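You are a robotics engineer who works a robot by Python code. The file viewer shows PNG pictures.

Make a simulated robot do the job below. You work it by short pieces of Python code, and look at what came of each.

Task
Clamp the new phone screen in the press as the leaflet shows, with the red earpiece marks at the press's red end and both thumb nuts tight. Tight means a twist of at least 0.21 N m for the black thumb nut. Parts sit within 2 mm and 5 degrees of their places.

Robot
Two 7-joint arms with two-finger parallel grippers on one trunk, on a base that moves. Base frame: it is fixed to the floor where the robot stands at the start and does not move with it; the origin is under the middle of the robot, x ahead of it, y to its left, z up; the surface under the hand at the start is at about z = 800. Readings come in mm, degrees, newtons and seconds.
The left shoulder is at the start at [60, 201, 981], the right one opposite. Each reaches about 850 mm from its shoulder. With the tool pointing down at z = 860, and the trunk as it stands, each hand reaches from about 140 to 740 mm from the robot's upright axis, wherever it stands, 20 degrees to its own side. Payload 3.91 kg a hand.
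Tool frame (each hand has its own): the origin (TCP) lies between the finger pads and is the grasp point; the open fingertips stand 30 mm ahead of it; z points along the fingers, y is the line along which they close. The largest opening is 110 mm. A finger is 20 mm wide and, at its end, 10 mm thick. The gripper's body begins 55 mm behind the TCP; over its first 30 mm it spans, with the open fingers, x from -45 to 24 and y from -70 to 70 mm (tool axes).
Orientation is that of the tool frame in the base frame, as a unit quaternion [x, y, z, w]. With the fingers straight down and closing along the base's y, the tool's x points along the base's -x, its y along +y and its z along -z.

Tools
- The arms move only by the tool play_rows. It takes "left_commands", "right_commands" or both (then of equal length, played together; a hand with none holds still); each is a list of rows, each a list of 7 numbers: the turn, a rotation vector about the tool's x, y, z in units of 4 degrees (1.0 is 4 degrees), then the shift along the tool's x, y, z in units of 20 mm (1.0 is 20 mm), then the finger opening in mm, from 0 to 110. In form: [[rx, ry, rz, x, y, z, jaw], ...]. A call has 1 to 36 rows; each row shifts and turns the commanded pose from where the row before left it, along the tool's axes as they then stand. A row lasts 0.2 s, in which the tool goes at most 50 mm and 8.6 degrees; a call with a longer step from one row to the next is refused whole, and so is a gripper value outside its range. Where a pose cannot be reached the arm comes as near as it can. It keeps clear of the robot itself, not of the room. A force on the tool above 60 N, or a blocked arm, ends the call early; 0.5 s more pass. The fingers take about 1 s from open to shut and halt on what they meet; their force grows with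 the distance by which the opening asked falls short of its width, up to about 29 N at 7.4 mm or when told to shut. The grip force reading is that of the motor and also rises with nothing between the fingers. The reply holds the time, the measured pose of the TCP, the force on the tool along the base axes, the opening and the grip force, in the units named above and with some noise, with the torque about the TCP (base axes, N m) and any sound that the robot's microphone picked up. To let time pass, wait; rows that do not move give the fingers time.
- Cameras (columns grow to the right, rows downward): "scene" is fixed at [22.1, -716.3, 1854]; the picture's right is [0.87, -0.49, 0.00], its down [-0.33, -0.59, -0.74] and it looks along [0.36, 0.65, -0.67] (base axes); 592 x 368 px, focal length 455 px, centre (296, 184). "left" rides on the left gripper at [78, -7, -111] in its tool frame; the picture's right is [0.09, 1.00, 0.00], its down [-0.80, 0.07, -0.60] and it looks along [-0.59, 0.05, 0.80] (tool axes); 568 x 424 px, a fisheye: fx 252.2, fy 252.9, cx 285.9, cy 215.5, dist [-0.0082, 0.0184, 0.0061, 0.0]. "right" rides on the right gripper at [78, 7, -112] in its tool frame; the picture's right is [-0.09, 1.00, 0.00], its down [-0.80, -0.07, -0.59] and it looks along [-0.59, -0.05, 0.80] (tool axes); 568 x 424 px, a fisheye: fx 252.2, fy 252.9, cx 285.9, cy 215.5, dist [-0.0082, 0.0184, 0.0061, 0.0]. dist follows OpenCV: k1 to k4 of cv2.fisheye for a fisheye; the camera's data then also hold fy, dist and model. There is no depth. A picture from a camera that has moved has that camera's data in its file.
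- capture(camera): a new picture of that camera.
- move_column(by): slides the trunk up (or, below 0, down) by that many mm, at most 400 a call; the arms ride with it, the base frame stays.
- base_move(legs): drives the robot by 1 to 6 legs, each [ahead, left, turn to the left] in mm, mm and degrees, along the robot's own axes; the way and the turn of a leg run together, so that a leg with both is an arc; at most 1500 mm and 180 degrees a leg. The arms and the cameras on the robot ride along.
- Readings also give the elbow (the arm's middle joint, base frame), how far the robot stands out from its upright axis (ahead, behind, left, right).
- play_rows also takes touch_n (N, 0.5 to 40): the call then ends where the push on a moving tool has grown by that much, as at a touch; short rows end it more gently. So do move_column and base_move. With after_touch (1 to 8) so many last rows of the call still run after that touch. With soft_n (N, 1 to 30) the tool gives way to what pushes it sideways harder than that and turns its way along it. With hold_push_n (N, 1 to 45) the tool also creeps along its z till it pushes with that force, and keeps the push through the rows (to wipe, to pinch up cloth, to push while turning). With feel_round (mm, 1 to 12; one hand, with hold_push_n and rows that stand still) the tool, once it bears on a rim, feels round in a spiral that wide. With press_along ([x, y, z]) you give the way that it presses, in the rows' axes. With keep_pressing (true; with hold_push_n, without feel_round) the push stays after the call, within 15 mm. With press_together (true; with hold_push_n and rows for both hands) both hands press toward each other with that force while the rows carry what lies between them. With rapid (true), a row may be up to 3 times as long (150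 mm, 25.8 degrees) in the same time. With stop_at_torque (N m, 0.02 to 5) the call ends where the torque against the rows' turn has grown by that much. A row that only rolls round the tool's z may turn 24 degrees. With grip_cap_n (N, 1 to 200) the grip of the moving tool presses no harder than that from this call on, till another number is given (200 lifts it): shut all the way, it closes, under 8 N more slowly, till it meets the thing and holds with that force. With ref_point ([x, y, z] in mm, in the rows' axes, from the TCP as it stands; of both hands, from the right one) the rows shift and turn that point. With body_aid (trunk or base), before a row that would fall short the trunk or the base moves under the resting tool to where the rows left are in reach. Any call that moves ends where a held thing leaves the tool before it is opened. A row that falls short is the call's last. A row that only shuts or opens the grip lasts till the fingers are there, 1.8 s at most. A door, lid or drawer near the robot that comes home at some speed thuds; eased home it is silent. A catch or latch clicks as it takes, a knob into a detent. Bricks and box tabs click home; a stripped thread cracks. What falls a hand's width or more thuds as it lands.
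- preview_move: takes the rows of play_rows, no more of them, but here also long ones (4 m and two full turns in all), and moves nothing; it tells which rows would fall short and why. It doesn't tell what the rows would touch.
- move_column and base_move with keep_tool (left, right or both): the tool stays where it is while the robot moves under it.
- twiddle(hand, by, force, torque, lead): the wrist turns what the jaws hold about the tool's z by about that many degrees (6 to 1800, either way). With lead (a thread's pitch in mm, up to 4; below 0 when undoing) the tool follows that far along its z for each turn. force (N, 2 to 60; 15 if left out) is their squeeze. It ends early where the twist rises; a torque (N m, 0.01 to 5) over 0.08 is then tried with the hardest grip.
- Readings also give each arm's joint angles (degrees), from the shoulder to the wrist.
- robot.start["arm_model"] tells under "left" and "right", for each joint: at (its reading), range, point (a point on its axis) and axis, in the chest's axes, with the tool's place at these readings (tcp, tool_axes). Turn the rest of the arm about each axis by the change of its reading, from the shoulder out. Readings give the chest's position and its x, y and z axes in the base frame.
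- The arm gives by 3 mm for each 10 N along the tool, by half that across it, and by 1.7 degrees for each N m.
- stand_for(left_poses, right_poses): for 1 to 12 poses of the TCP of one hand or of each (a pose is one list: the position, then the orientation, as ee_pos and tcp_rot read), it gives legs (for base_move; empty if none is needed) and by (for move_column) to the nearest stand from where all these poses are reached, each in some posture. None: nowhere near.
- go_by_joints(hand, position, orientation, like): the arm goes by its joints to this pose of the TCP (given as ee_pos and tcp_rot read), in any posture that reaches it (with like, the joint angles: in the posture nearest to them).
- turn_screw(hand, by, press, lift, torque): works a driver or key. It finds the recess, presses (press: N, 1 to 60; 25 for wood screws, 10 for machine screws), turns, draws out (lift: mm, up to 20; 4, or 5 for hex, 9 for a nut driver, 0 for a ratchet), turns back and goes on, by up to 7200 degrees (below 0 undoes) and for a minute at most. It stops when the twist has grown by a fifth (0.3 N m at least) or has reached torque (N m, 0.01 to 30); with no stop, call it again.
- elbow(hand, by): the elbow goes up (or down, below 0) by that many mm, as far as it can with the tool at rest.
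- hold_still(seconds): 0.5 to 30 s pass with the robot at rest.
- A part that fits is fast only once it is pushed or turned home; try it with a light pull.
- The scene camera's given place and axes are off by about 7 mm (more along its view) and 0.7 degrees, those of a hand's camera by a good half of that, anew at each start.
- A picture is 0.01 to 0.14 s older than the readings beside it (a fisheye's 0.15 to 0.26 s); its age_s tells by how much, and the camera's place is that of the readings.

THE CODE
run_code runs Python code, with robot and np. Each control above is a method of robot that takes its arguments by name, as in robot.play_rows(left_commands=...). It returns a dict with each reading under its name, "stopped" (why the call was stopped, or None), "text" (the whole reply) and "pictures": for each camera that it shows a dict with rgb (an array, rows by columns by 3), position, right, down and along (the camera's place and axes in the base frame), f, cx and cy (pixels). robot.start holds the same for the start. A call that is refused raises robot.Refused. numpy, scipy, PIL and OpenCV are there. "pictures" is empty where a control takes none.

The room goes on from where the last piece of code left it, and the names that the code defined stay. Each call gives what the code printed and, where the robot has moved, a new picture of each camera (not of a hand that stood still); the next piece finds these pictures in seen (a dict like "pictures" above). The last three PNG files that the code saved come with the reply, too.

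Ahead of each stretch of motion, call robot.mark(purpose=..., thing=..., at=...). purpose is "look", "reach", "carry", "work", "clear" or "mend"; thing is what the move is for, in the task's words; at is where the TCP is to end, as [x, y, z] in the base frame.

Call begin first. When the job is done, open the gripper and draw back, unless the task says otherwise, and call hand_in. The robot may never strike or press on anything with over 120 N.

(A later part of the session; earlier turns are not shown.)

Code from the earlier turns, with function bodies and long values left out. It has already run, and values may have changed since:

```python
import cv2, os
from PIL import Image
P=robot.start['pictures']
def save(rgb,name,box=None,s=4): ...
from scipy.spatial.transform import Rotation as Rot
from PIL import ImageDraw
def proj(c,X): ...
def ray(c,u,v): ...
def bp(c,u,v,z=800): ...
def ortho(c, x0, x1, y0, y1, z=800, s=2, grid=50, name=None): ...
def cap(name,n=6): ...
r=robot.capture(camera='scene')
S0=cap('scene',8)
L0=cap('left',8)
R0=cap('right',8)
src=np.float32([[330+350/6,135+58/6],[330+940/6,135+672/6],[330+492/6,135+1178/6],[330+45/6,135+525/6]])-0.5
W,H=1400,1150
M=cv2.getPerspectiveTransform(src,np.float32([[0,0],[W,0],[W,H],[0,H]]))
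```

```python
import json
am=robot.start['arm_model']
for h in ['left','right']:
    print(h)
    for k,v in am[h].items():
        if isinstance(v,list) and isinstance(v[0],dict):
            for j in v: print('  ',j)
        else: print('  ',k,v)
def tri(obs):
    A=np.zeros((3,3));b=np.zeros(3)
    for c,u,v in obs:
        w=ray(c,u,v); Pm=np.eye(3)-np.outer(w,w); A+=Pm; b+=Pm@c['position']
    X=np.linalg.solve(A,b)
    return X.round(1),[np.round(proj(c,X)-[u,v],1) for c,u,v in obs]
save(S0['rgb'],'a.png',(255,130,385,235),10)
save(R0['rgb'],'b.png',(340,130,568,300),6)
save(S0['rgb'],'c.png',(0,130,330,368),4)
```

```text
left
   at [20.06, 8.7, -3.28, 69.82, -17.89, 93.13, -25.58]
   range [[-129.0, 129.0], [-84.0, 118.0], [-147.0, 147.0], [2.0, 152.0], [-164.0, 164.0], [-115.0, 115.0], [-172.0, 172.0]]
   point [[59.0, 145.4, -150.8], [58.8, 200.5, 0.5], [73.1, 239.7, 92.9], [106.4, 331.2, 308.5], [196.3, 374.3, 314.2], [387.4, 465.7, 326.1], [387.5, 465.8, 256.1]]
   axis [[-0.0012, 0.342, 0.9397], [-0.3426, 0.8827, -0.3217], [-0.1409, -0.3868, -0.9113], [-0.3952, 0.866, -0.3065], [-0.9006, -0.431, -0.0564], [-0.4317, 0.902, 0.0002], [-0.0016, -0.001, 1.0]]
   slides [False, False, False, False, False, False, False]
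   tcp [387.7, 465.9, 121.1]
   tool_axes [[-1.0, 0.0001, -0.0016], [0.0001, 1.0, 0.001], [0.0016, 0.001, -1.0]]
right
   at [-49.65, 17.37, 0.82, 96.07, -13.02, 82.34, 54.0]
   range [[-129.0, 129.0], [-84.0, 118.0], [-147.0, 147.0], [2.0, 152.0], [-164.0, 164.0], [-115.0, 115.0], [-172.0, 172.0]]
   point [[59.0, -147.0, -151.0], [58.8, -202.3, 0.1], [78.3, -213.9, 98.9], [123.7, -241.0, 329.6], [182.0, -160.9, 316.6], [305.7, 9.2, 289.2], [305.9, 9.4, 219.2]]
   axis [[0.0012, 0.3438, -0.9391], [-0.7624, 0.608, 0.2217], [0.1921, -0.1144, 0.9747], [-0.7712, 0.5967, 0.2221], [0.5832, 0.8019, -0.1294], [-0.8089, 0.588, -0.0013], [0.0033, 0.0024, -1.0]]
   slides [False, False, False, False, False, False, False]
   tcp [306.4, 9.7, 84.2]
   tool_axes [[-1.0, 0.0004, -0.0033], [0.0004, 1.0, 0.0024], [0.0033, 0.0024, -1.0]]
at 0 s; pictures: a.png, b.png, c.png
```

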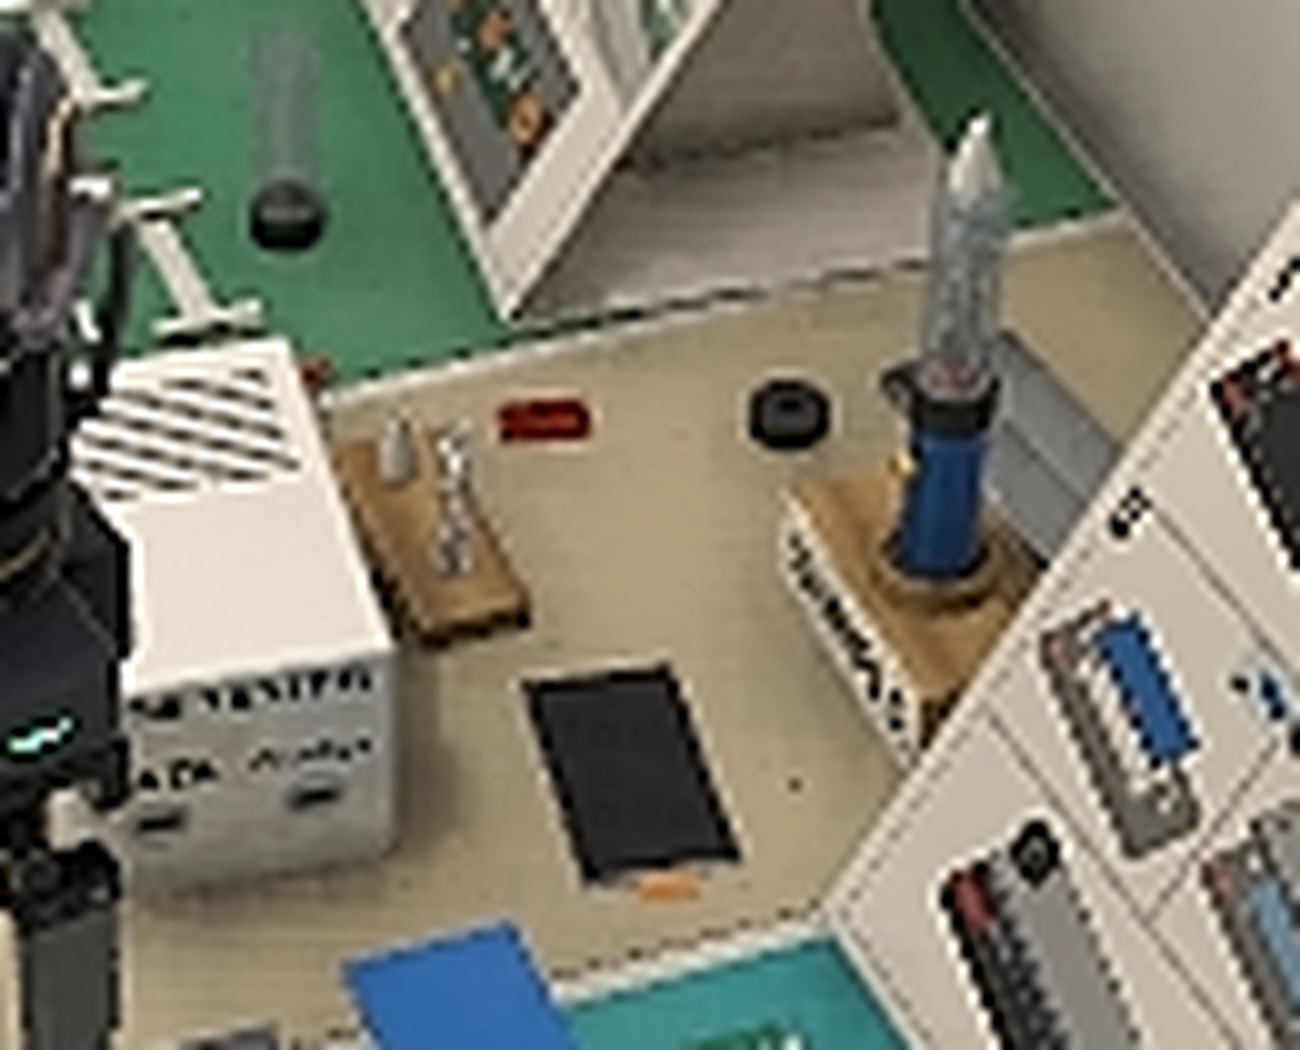

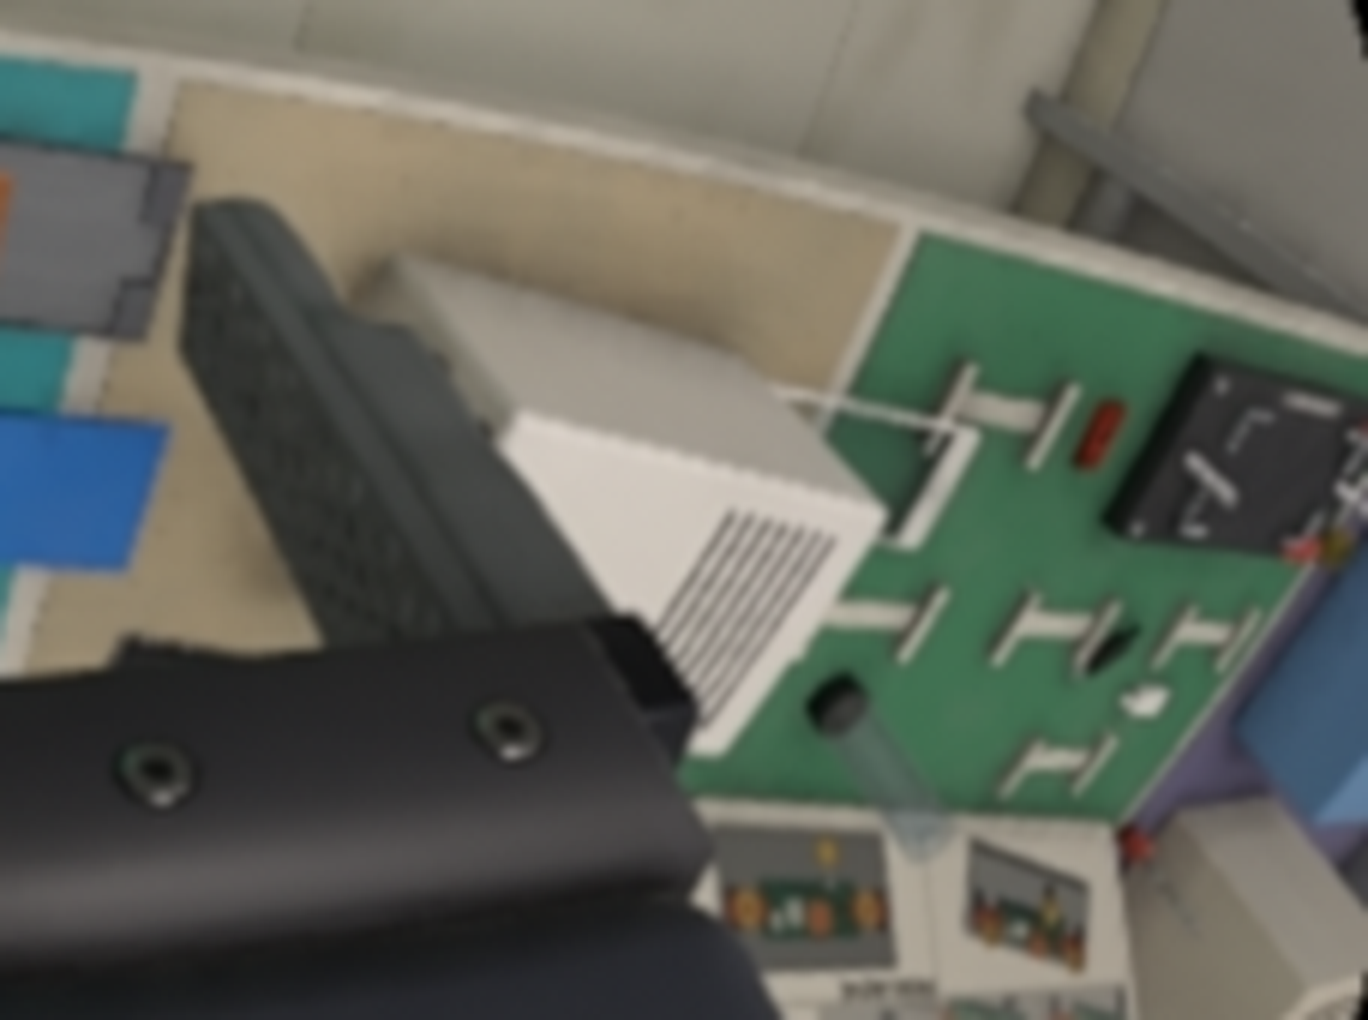

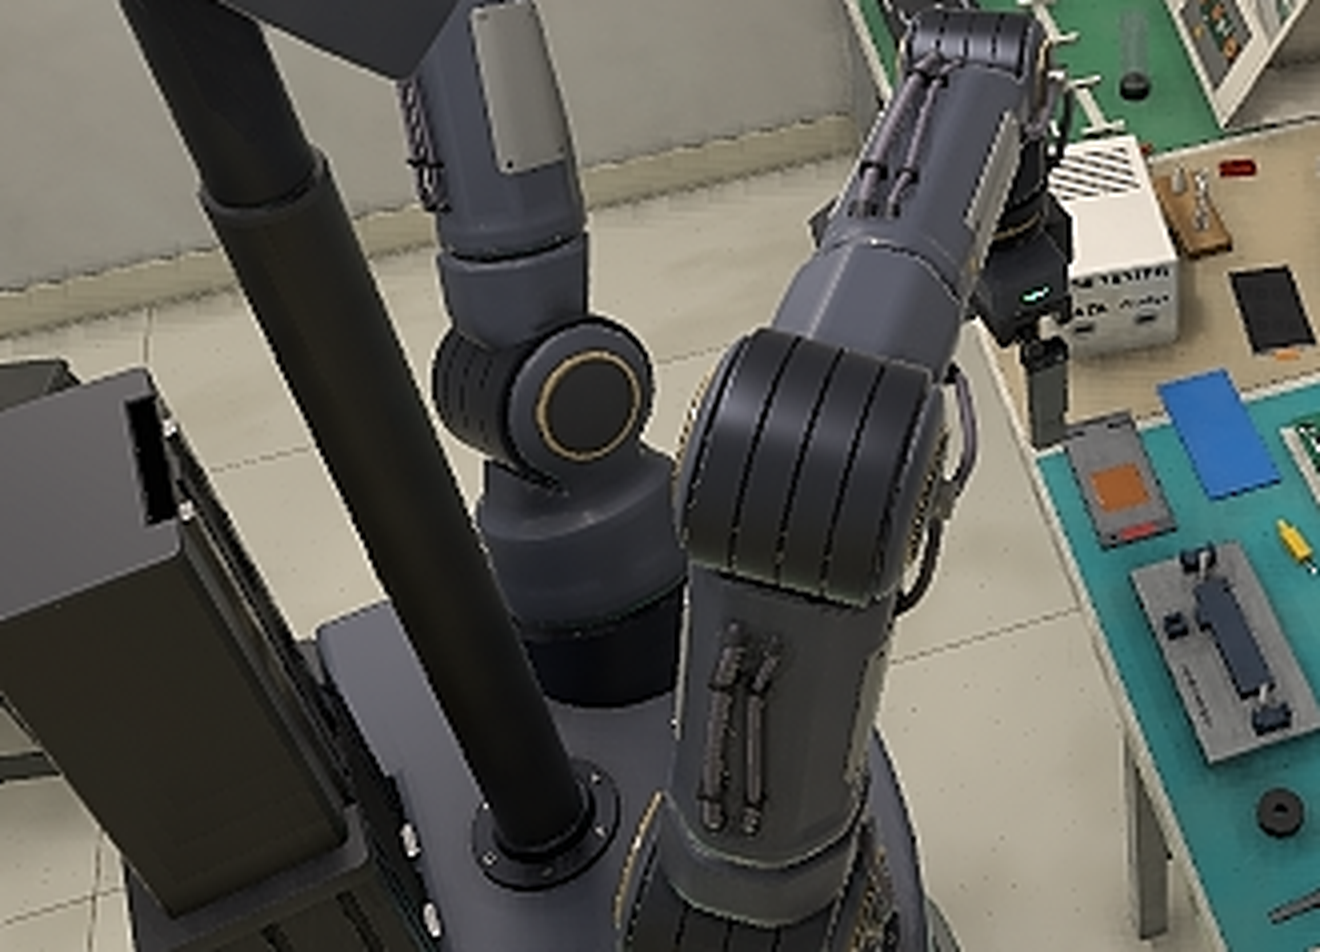

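```python
R0m=Rot.from_quat([0,1,0,0])
def Ryaw(psi): return Rot.from_euler('z',psi,degrees=True)*R0m
def pose(p,psi): return [float(x) for x in p]+[float(x) for x in Ryaw(psi).as_quat()]
B=-9.4
ps=[pose((415,73,832),B-90),pose((545,740,850),B+90),pose((558,825,870),B+90),pose((812,235,832),B+90),pose((372,-220,835),B-60),pose((600,165,832),B+90),pose((530,435,832),B-90),pose((505,80,832),B+90),pose((742,295,835),B),pose((812,235,1020),B+90)]
r=robot.stand_for(left_poses=ps); print(r)
r=robot.stand_for(left_poses=[p for i,p in enumerate(ps) if i!=4]); print(r)
r=robot.stand_for(right_poses=ps); print(r)
# heights
print('tester top corner',tri([(S0,255+385/10-.5,130+643/10-.5),(L0,515/4.5-.5,80+520/4.5-.5)]))
print('tester top corner2',tri([(S0,255+283/10-.5,130+340/10-.5),(R0,340+715/6-.5,130+755/6-.5),(L0,880/4.5-.5,80+640/4.5-.5)]))
print('tester top front',tri([(R0,340+885/6-.5,130+515/6-.5),(L0,932/4.5-.5,80+402/4.5-.5)]))
print('tester top front',tri([(R0,340+520/6-.5,130+410/6-.5),(L0,517/4.5-.5,80+277/4.5-.5)]))
for z in (800,820,830,950,980,1000): print(z,bp(S0,255+935/10,130+575/10,z).round(),bp(S0,255+982/10,130+118/10,z).round())
```

```text
{'stopped': None, 'text': 'legs: [[150.0, 375.0, 0.0], [0.0, 0.0, -90.0]]\nby: 100.0', 'legs': [[150.0, 375.0, 0.0], [0.0, 0.0, -90.0]], 'by': 100.0, 'pictures': {}}
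{'stopped': None, 'text': 'legs: [[75.0, 300.0, 0.0], [0.0, 0.0, -60.0]]\nby: 100.0', 'legs': [[75.0, 300.0, 0.0], [0.0, 0.0, -60.0]], 'by': 100.0, 'pictures': {}}
{'stopped': None, 'text': 'legs: [[150.0, 450.0, 0.0], [0.0, 0.0, 30.0]]\nby: 100.0', 'legs': [[150.0, 450.0, 0.0], [0.0, 0.0, 30.0]], 'by': 100.0, 'pictures': {}}
tester top corner (array([520.1, 179.2, 892.7]), [array([ 1.7, -1.7]), array([-0.1, -4.3])])
tester top corner2 (array([564.9, 329.2, 891.2]), [array([ 1.8, -2.4]), array([-0.1, -1.2]), array([-0.7, -4.5])])
tester top front (array([473. , 359.5, 892.2]), [array([-0.1,  0.5]), array([ 0.2, -0.5])])
tester top front (array([426.7, 209.3, 894.5]), [array([-0.2,  1.2]), array([ 0.3, -1.1])])
800 [740. 196. 800.] [902. 402. 800.]
820 [726. 178. 820.] [885. 381. 820.]
830 [719. 170. 830.] [877. 370. 830.]
950 [638.  66. 950.] [777. 243. 950.]
980 [617.  40. 980.] [752. 211. 980.]
1000 [ 604.   23. 1000.] [ 735.  190. 1000.]
at 0 s; pictures: scene
```

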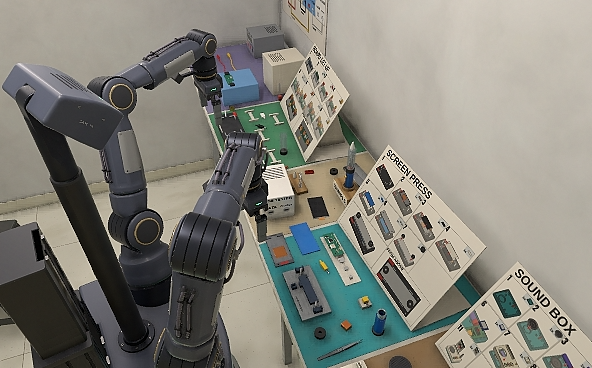

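```python
for z in (700,760,800,850,900): print(z,bp(R0,250,27,z).round(),bp(R0,130,25,z).round())
for z in (200,300,400): print(z,bp(R0,280,58,z).round())
# bench edge direction
e=[bp(L0,u,v,800) for u,v in [(60,92),(260,118),(465,183)]]; print(np.round(e))
def fk(h,q):
    m=am[h]; R=np.eye(3); t=np.zeros(3); pts=[]
    for i in range(7):
        p=R@np.array(m['point'][i])+t; a=R@np.array(m['axis'][i]); pts.append(p)
        Q=Rot.from_rotvec(a/np.linalg.norm(a)*np.radians(q[i]-m['at'][i])).as_matrix()
        R=Q@R; t=Q@(t-p)+p
    return R@np.array(m['tcp'])+t, R@np.array(m['tool_axes']).T, np.array(pts)
print(fk('left',am['left']['at'])[:2])
ortho(L0,380,680,340,900,s=2.6,name='a.png')
ortho(S0,300,660,-300,260,s=2.6,name='b.png')
```

```text
700 [172. -39. 700.] [ 108. -268.  700.]
760 [179. -31. 760.] [ 123. -232.  760.]
800 [184. -27. 800.] [ 133. -208.  800.]
850 [190. -21. 850.] [ 146. -178.  850.]
900 [196. -15. 900.] [ 159. -148.  900.]
200 [243.  -4. 200.]
300 [242.  -1. 300.]
400 [240.   1. 400.]
[[348.   7. 800.]
 [420. 427. 800.]
 [491. 874. 800.]]
(array([387.7, 465.9, 121.1]), array([[-1.0e+00,  1.0e-04,  1.6e-03],
       [ 1.0e-04,  1.0e+00,  1.0e-03],
       [-1.6e-03,  1.0e-03, -1.0e+00]]))
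at 0 s; pictures: a.png, b.png
```

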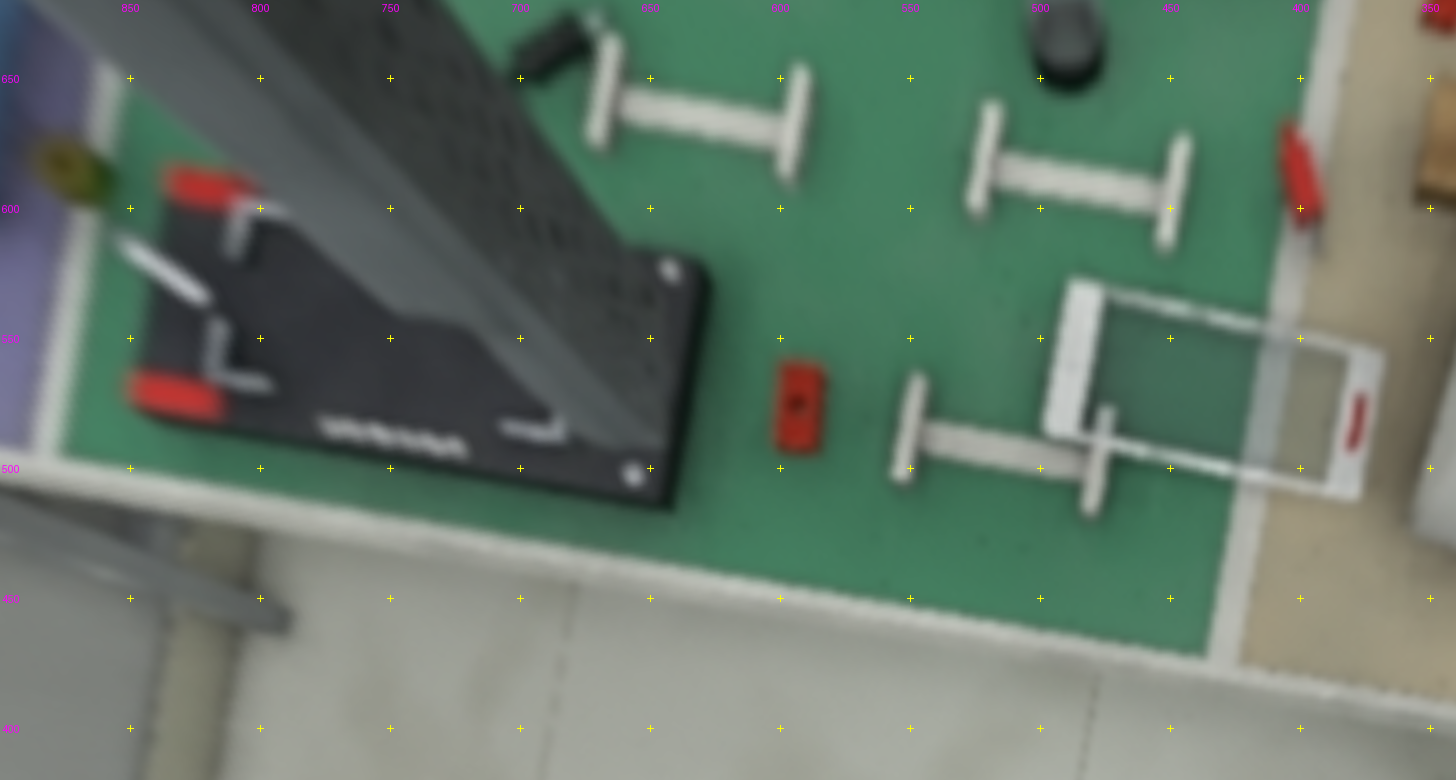

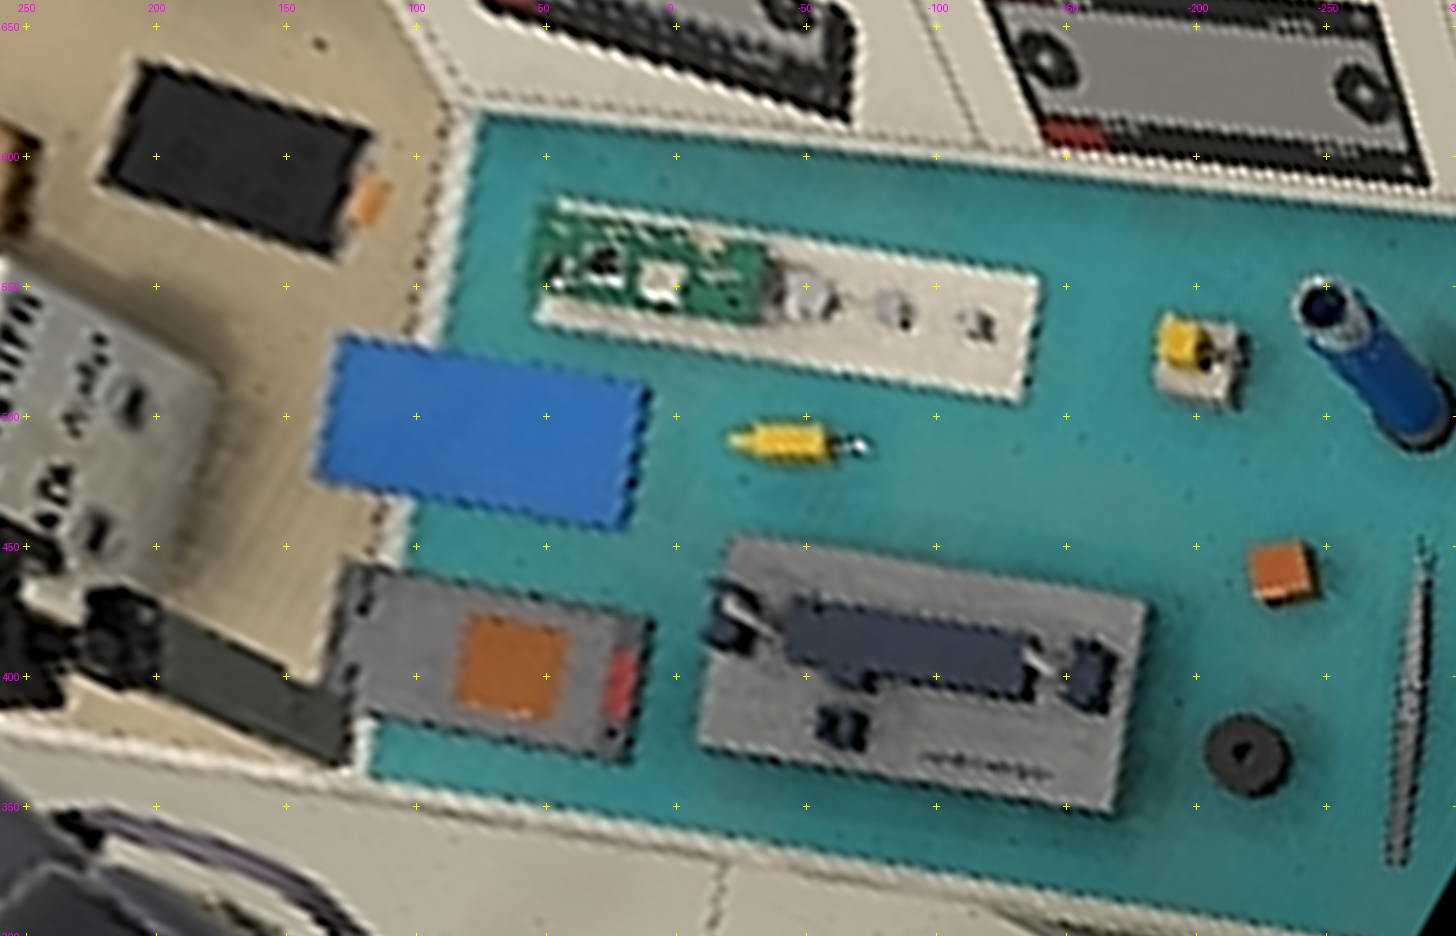

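```python
from scipy.interpolate import PchipInterpolator
ST={'r':robot.start}
def upd(r):
    if 'left_ee_pos' in r: ST['r']=r
    return r
def cur(h): 
    r=ST['r']; return np.array(r[h+'_ee_pos'],float),Rot.from_quat(r[h+'_tcp_rot'])
def yaw_of(R):
    m=(R*R0m.inv()).as_matrix(); return np.degrees(np.arctan2(m[1,0]-m[0,1],m[0,0]+m[1,1]))
def rows_from(p0,Ra,poses,jaws):
    rows=[];p=np.array(p0,float);R=Ra
    for (q,Q),j in zip(poses,jaws):
        d=R.inv().apply(np.array(q)-p)/20; w=np.degrees((R.inv()*Q).as_rotvec())/4
        rows.append([float(x) for x in list(w)+list(d)+[j]]); p=np.array(q,float);R=Q
    return rows
def chaikin(pts,rad):
    pts=[np.array(p,float) for p in pts]; out=[pts[0]]
    for i in range(1,len(pts)-1):
        a,b,c=pts[i-1],pts[i],pts[i+1]
        la,lc=np.linalg.norm(a-b),np.linalg.norm(c-b)
        ra=min(rad,la*(.5 if i>1 else .8)); rc=min(rad,lc*(.5 if i<len(pts)-2 else .8))
        A=b+(a-b)/la*ra; C=b+(c-b)/lc*rc
        for t in np.linspace(0,1,15): out.append((1-t)**2*A+2*t*(1-t)*b+t*t*C)
    out.append(pts[-1]); return np.array(out)
def ease(n,ramp=3):
    w=np.array([min(1,(i+.7)/ramp,(n-i-.3)/ramp) for i in range(n)]); return np.cumsum(w)/w.sum()
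def path(p0,Ra,wps,psi1,j0,j1,vmax=42,wmax=8.0,rad=60,n=None,turn=(0,1),jaw=(0,1),psi0=None,Rend=None):
    if psi0 is None: psi0=yaw_of(Ra)
    C=chaikin([p0]+list(wps),rad); s=np.r_[0,np.cumsum(np.linalg.norm(np.diff(C,axis=0),axis=1))]
    tilt0=(Ryaw(psi0).inv()*Ra).as_rotvec()
    tilt1=np.zeros(3) if Rend is None else (Ryaw(psi1).inv()*Rend).as_rotvec()
    N=n or 2
    while True:
        f=ease(N); g=np.clip((f-turn[0])/(turn[1]-turn[0]),0,1)
        if n or (np.diff(np.r_[0,f]).max()*s[-1]<=vmax and np.diff(np.r_[0,g]).max()*np.hypot(psi1-psi0,np.degrees(np.linalg.norm(tilt1-tilt0)))<=wmax): break
        N+=1
    Pp=np.stack([np.interp(f*s[-1],s,C[:,k]) for k in range(3)],1)
    poses=[(Pp[i],Ryaw(psi0+g[i]*(psi1-psi0))*Rot.from_rotvec(tilt0*(1-g[i])+tilt1*g[i])) for i in range(N)]
    gj=np.clip((f-jaw[0])/(jaw[1]-jaw[0]),0,1)
    return rows_from(p0,Ra,poses,j0+(j1-j0)*gj)
Ub=np.array([np.cos(np.radians(B)),np.sin(np.radians(B)),0]); Vb=np.array([-Ub[1],Ub[0],0])
def W(u,v,z): return u*Ub+v*Vb+np.array([0,0,z])
def UV(p): return np.array([np.dot(p,Ub),np.dot(p,Vb),p[2]])
# emulate the stand (u0,v0): targets in the robot's own frame
u0,v0=120,200
def rel(p): q=UV(np.array(p,float)); return np.array([q[0]-u0,q[1]-v0,q[2]])
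pl,Rl=cur('left'); pr,Rr=cur('right')
def prev(targets,park=(130,-520,1100)):
    poses=[(pl,Rl)]+[(rel(p),Ryaw(a)) for p,a in targets]
    L=rows_from(pl,Rl,poses,[80]*len(poses))
    Rr_=rows_from(pr,Rr,[(np.array(park),Ryaw(-45))]*len(poses),[110]*len(poses))
    print(robot.preview_move(left_commands=L,right_commands=Rr_)['text'])
prev([((415,73,950),-90),((415,73,832),-90),((415,73,980),-90),((480,400,980),0),((545,740,980),90),((545,740,850),90),((558,825,870),90)])
prev([((812,235,1060),90),((812,235,832),90)])
prev([((372,-220,950),-60),((372,-220,835),-60)])
```

```text
every row is in reach
every row is in reach
every row is in reach
at 0 s; pictures: scene
```

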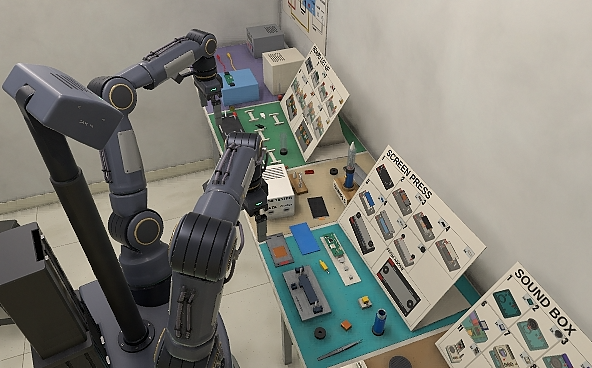

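```python
robot.mark(purpose='reach',thing='stand at the bench between the phone parts and the press',at=[612,576,1100])
r=upd(robot.base_move(legs=[[136,190,-9.4]])); print(r['text'])
L1=cap('left',6); R1=cap('right',6); S1=cap('scene',4)
ortho(L1,400,900,100,950,s=1.8,name='a.png')
ortho(R1,300,900,-300,600,s=1.7,name='b.png')
```

```text
clock: 2.0
left_ee_pos: [612.9, 576.3, 1098.4]
left_tcp_rot: [0.081, 0.997, -0.001, -0.002]
left_contact_force: [-0.1, 0.0, 1.1]
left_torque: [0.02, 0.02, 0.0]
left_gripper_width: 110.1
left_grasp_force: 0.0
left_joint angles: [20.1, 8.8, -3.3, 69.8, -17.9, 93.2, -25.6]
left_elbow: [311.5, 487.9, 1288.1]
right_ee_pos: [456.0, 139.5, 1064.0]
right_tcp_rot: [0.082, 0.997, -0.001, 0.0]
right_contact_force: [0.2, 0.2, -0.4]
right_torque: [-0.02, 0.02, 0.01]
right_gripper_width: 110.1
right_grasp_force: 0.0
right_joint angles: [-49.7, 17.4, 0.8, 96.0, -13.0, 82.4, 54.0]
right_elbow: [233.9, -79.0, 1311.0]
trunk travel left (down, up): [-425.0, 165.0]
robot x, y, heading: [148.6, 176.6, -9.3]
stands out: [441.0, 287.0, 539.0, 306.0]
chest position: [151.5, 178.4, 981.3]
chest axes: [[0.9866, -0.1632, -0.0015], [0.1632, 0.9866, -0.0012], [0.0017, 0.001, 1.0]]
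at 2 s; pictures: scene, right, left, a.png, b.png
```

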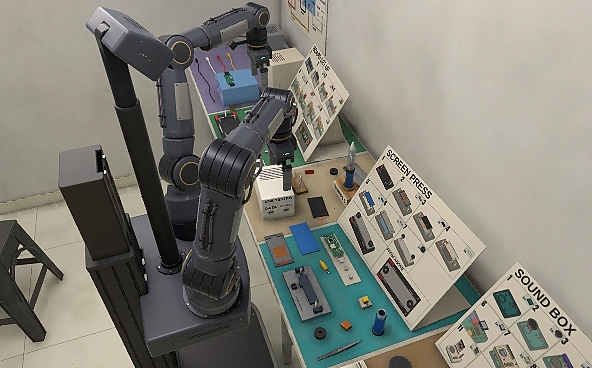

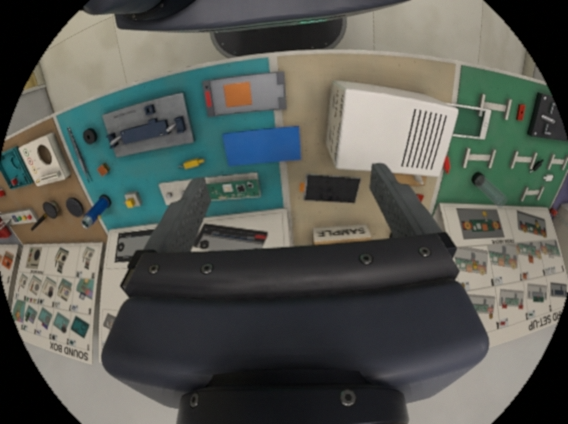

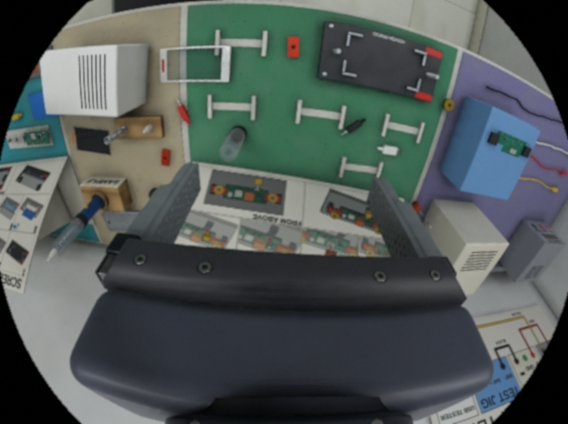

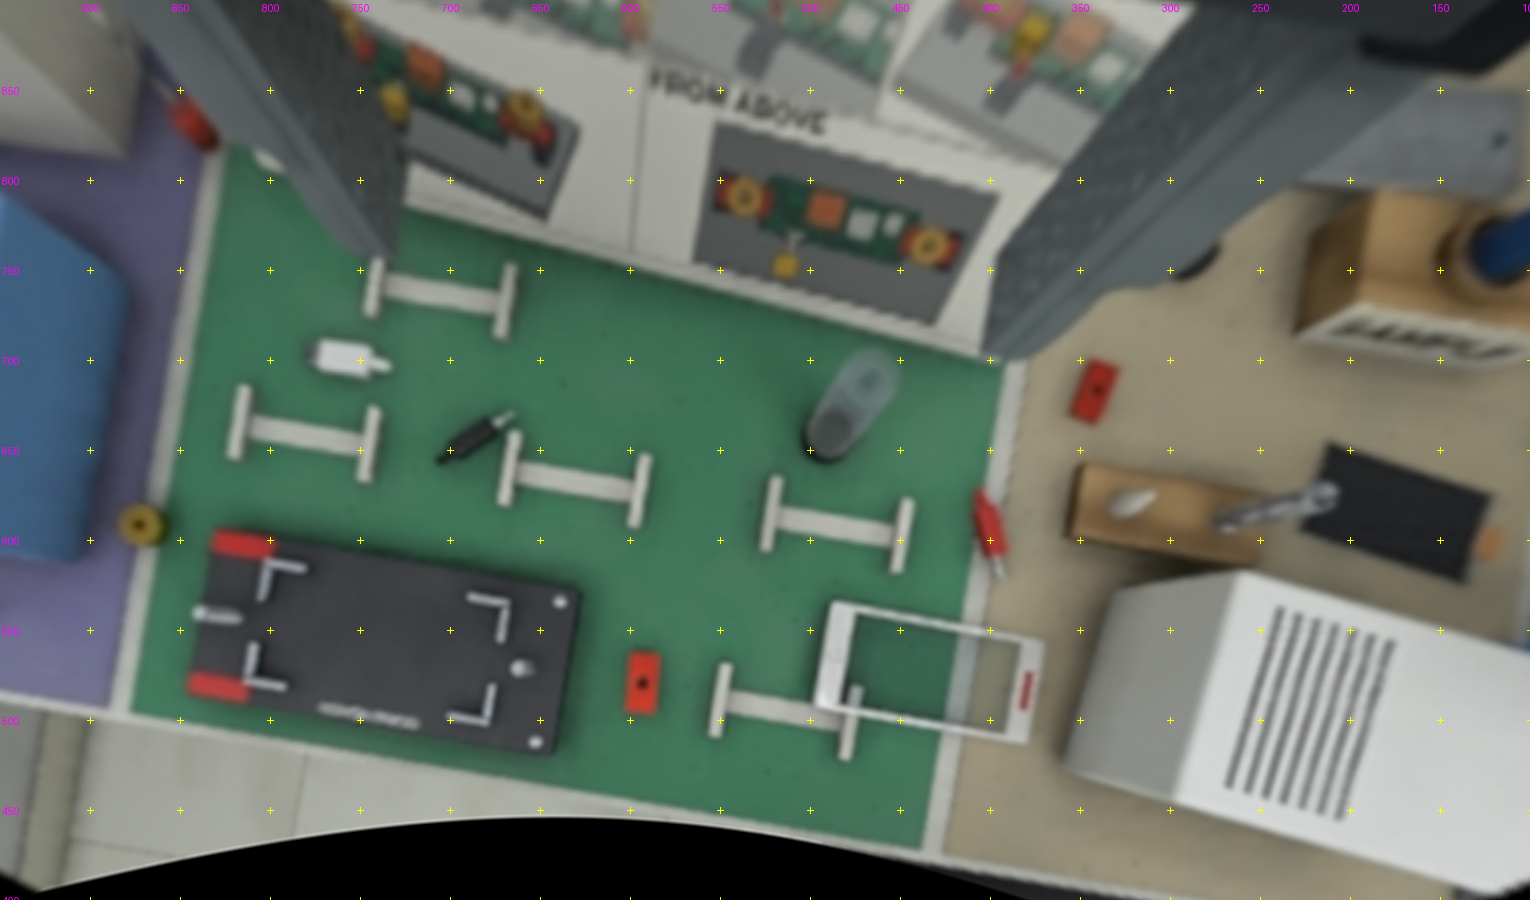

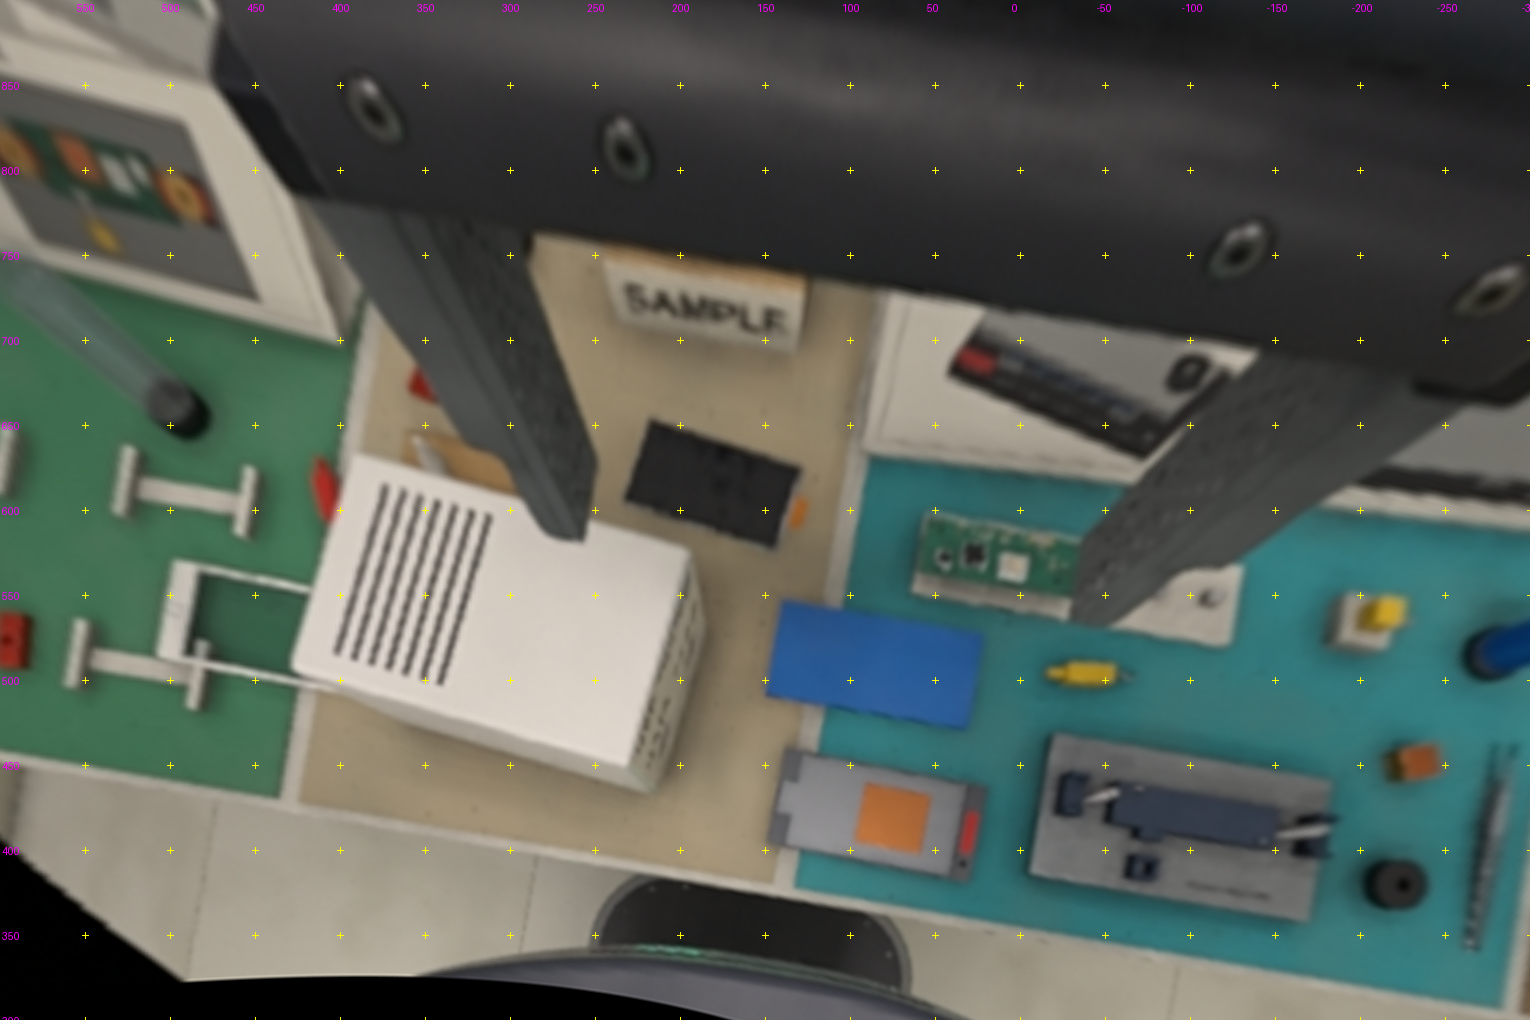

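```python
CMD={}
def go(hand,wps,psi1,j1,j0=None,start=None,kw={},show=True,**k):
    p0,Ra=start if start else cur(hand)
    if j0 is None: j0=CMD.get(hand+'j',110)
    rows=path(p0,Ra,wps,psi1,j0,j1,**k)
    assert len(rows)<=36,len(rows)
    r=upd(robot.play_rows(**{hand+'_commands':rows},**kw)); CMD[hand+'j']=j1
    if show: rep(r,hand)
    return r
def rep(r,h='left'):
    R=Rot.from_quat(r[h+'_tcp_rot']); y=yaw_of(R)
    print('t',r['clock'],'stop',r['stopped'],'| p',r[h+'_ee_pos'],'yaw %.2f'%y,'tilt',np.degrees((Ryaw(y).inv()*R).as_rotvec())[:2].round(2),'F',r[h+'_contact_force'],'T',r[h+'_torque'],'w',r[h+'_gripper_width'],'g',r[h+'_grasp_force'])
    ex=[l for l in r['text'].split('\n') if not l.startswith(('left_','right_','clock','trunk','robot x','stands','chest'))]
    if ex: print('   ',ex)
pl,Rl=cur('left'); pr,Rr=cur('right')
Lr=path(pl,Rl,[W(400,150,1030),np.array([416,75,905])],B-90,110,78,rad=120,n=22,turn=(0,.9))
Rr_=path(pr,Rr,[W(250,-320,1100)],B-45,110,110,n=22)
print(np.abs(np.array(Lr)).max(0),np.linalg.norm(np.array(Lr)[:,3:6],axis=1).max()*20)
print(robot.preview_move(left_commands=Lr,right_commands=Rr_)['text'])
robot.mark(purpose='reach',thing='phone frame',at=[416,75,905])
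r=upd(robot.play_rows(left_commands=Lr,right_commands=Rr_)); CMD['leftj']=78; print(r['text'])
pp=[robot.capture(camera='left')['pictures']['left'] for i in range(5)]
for p in pp: print(p['position'],p['right'],p['along'])
L2=cap('left',6)
ortho(L2,340,580,-60,260,s=4,grid=20,name='a.png')
```

```text
[6.21127029e-03 2.91917697e-03 1.29024273e+00 1.30609060e+00
 1.60299137e+00 1.47291560e+00 1.09615120e+02] 32.34945728435739
every row is in reach
clock: 7.6
left_ee_pos: [413.5, 73.0, 905.9]
left_tcp_rot: [0.764, 0.645, 0.001, 0.001]
left_contact_force: [0.3, 1.0, 0.0]
left_torque: [-0.01, -0.02, 0.01]
left_gripper_width: 79.2
left_grasp_force: 0.1
left_joint angles: [-28.9, 35.7, 31.0, 112.6, -33.5, 58.9, -9.2]
left_elbow: [412.8, 342.2, 1271.4]
right_ee_pos: [193.5, -358.7, 1098.5]
right_tcp_rot: [0.457, 0.89, 0.002, -0.001]
right_contact_force: [-0.1, -0.3, 0.1]
right_torque: [-0.02, -0.04, 0.03]
right_gripper_width: 110.1
right_grasp_force: 0.0
right_joint angles: [-12.6, -31.7, -39.8, 90.0, -38.7, 102.4, 7.8]
right_elbow: [-15.7, -136.6, 1239.4]
left joints allow a turn about the tool's z of: [190.0, -230.0]
right joints allow a turn about the tool's z of: [190.0, -190.0]
trunk travel left (down, up): [-425.0, 165.0]
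robot x, y, heading: [148.5, 176.4, -9.3]
stands out: [332.0, 287.0, 295.0, 579.0]
chest position: [149.7, 177.6, 981.3]
chest axes: [[0.9866, -0.1631, -0.0005], [0.1631, 0.9866, 0.0011], [0.0003, -0.0011, 1.0]]
[ 418.2  152.1 1019. ] [ 0.9968 -0.08    0.0046] [-0.044  -0.5933 -0.8037]
[ 418.2  152.1 1019. ] [ 0.9968 -0.08    0.0046] [-0.044  -0.5933 -0.8037]
[ 418.2  152.1 1019. ] [ 0.9968 -0.08    0.0046] [-0.044  -0.5933 -0.8037]
[ 418.2  152.1 1019. ] [ 0.9968 -0.08    0.0046] [-0.044  -0.5933 -0.8037]
[ 418.2  152.1 1019. ] [ 0.9968 -0.08    0.0046] [-0.044  -0.5933 -0.8037]
at 8 s; pictures: scene, right, left, a.png
```

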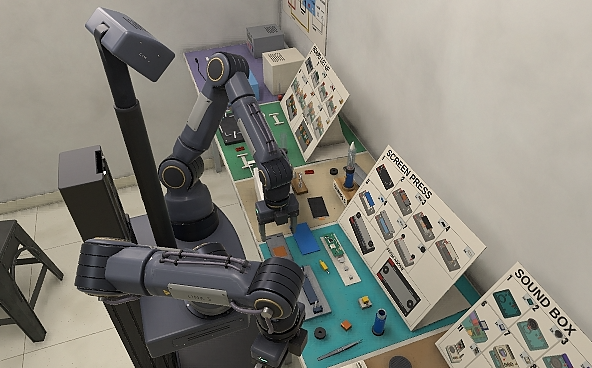

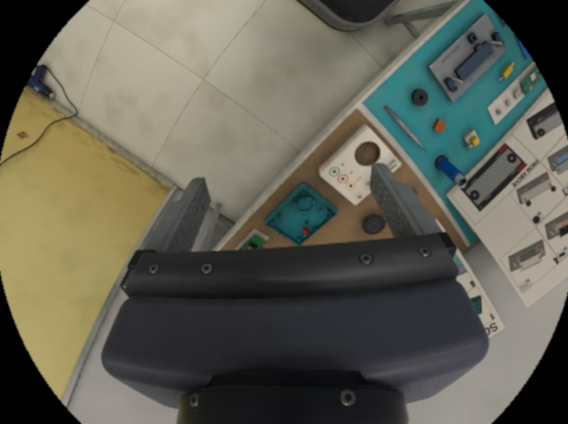

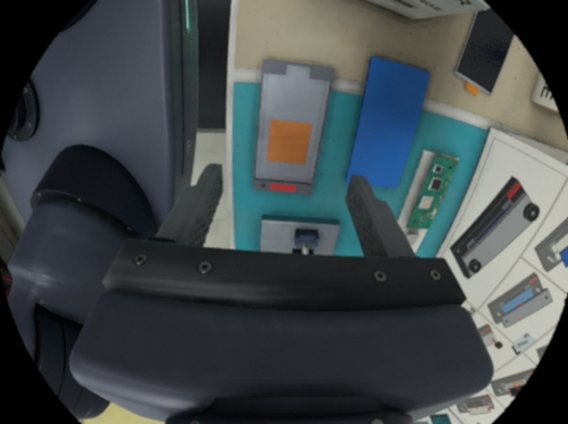

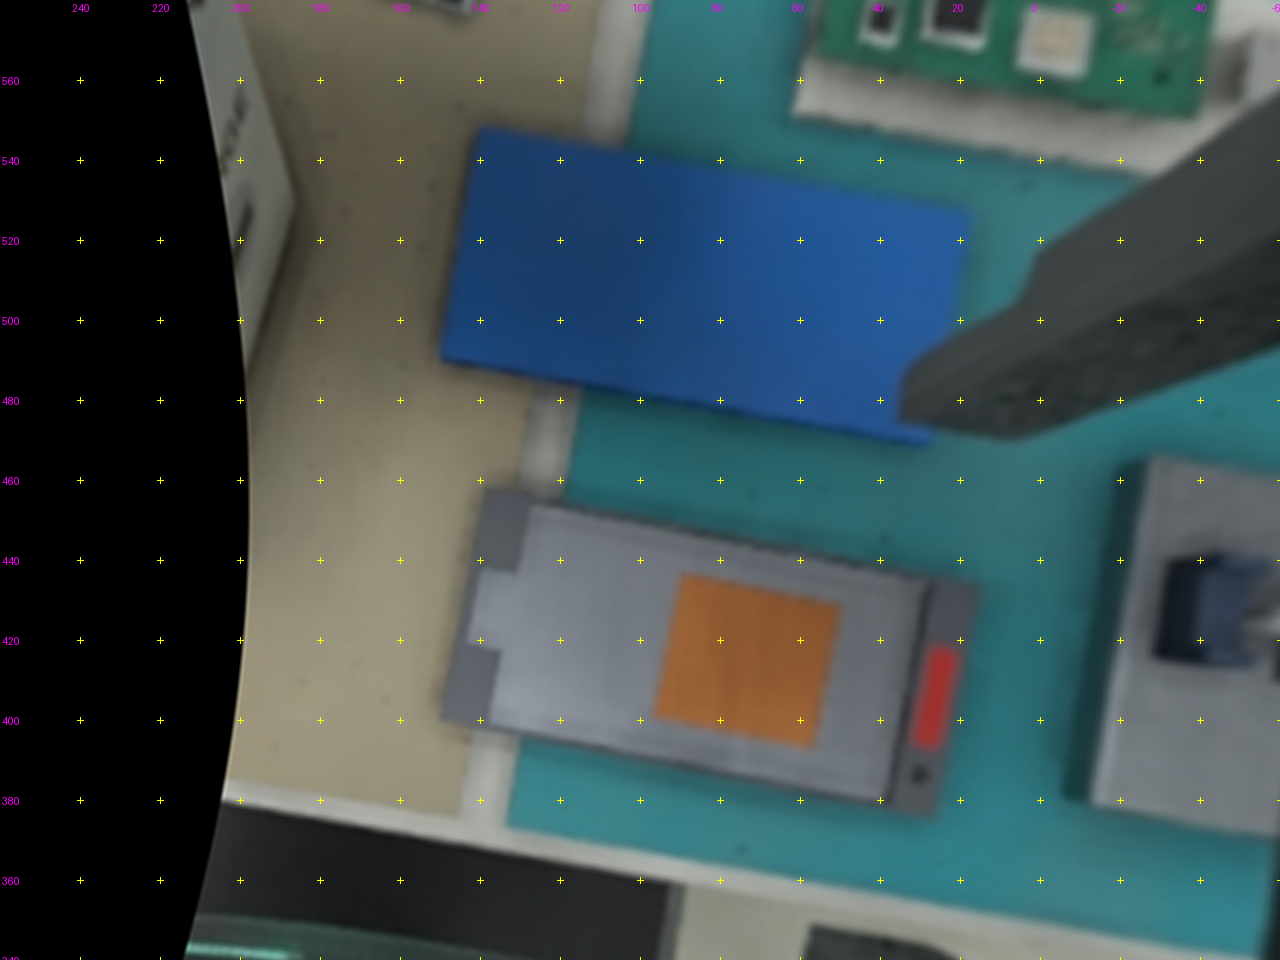

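```python
def still(n=4,h='left',verbose=False):
    Ps=[];Qs=[];Fs=[];Js=[]
    for i in range(n):
        r=upd(robot.hold_still(seconds=0.5))
        Ps.append(r[h+'_ee_pos']);Qs.append(r[h+'_tcp_rot']);Fs.append(r[h+'_contact_force']);Js.append(r[h+'_joint angles'])
        if verbose: print(r['clock'],r[h+'_ee_pos'],r[h+'_tcp_rot'],r[h+'_contact_force'],r[h+'_joint angles'],r[h+'_gripper_width'],r['chest position'])
    return np.mean(Ps,0),Rot.from_quat(Qs).mean(),np.mean(Fs,0)
p,R,F=still(5,verbose=True); print(p,yaw_of(R),F)
def mount(c,p,R):
    Rc=np.stack([c['right'],c['down'],c['along']],1)
    return R.inv().apply(c['position']-p), R.inv().as_matrix()@Rc
c=robot.capture(camera='left')['pictures']['left']
print(mount(c,*cur('left')))
print(mount(L0,np.array(robot.start['left_ee_pos']),Rot.from_quat(robot.start['left_tcp_rot'])))
save(L2['rgb'],'a.png',(130,40,460,270),4)
```

```text
8.1 [413.6, 72.9, 905.9] [0.764, 0.645, 0.001, 0.001] [-0.4, 0.3, -0.1] [-29.0, 35.7, 31.0, 112.6, -33.5, 58.9, -9.2] 79.2 [149.7, 177.5, 981.3]
8.6 [413.5, 72.8, 905.9] [0.764, 0.645, 0.001, 0.001] [0.0, -0.7, 0.9] [-29.0, 35.7, 31.0, 112.6, -33.5, 58.9, -9.2] 79.2 [149.7, 177.5, 981.3]
9.1 [413.6, 72.8, 905.9] [0.764, 0.645, 0.001, 0.001] [0.1, -0.1, 0.0] [-29.0, 35.7, 31.0, 112.6, -33.5, 58.9, -9.2] 79.2 [149.7, 177.5, 981.3]
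9.6 [413.6, 72.8, 905.9] [0.764, 0.645, 0.001, 0.001] [-0.3, -0.4, 0.2] [-29.0, 35.7, 31.0, 112.6, -33.5, 58.9, -9.2] 79.2 [149.7, 177.5, 981.3]
10.1 [413.6, 72.8, 905.9] [0.764, 0.645, 0.001, 0.001] [0.3, -0.3, 0.0] [-29.0, 35.7, 31.0, 112.6, -33.5, 58.9, -9.2] 79.2 [149.7, 177.5, 981.3]
[413.58  72.82 905.9 ] -99.65515315991097 [-0.06 -0.24  0.2 ]
(array([  78.77795629,   -8.41310573, -113.0054125 ]), array([[ 0.08831505, -0.80084797, -0.59225296],
       [ 0.99610678,  0.0699841 ,  0.05392922],
       [-0.00177118, -0.59469576,  0.80391424]]))
(array([  78.2       ,   -8.12498398, -112.48397502]), array([[ 0.0876    , -0.8018    , -0.5911    ],
       [ 0.99609841,  0.06951306,  0.05350989],
       [-0.0017922 , -0.59354021,  0.80489459]]))
at 10 s; pictures: scene, a.png
```

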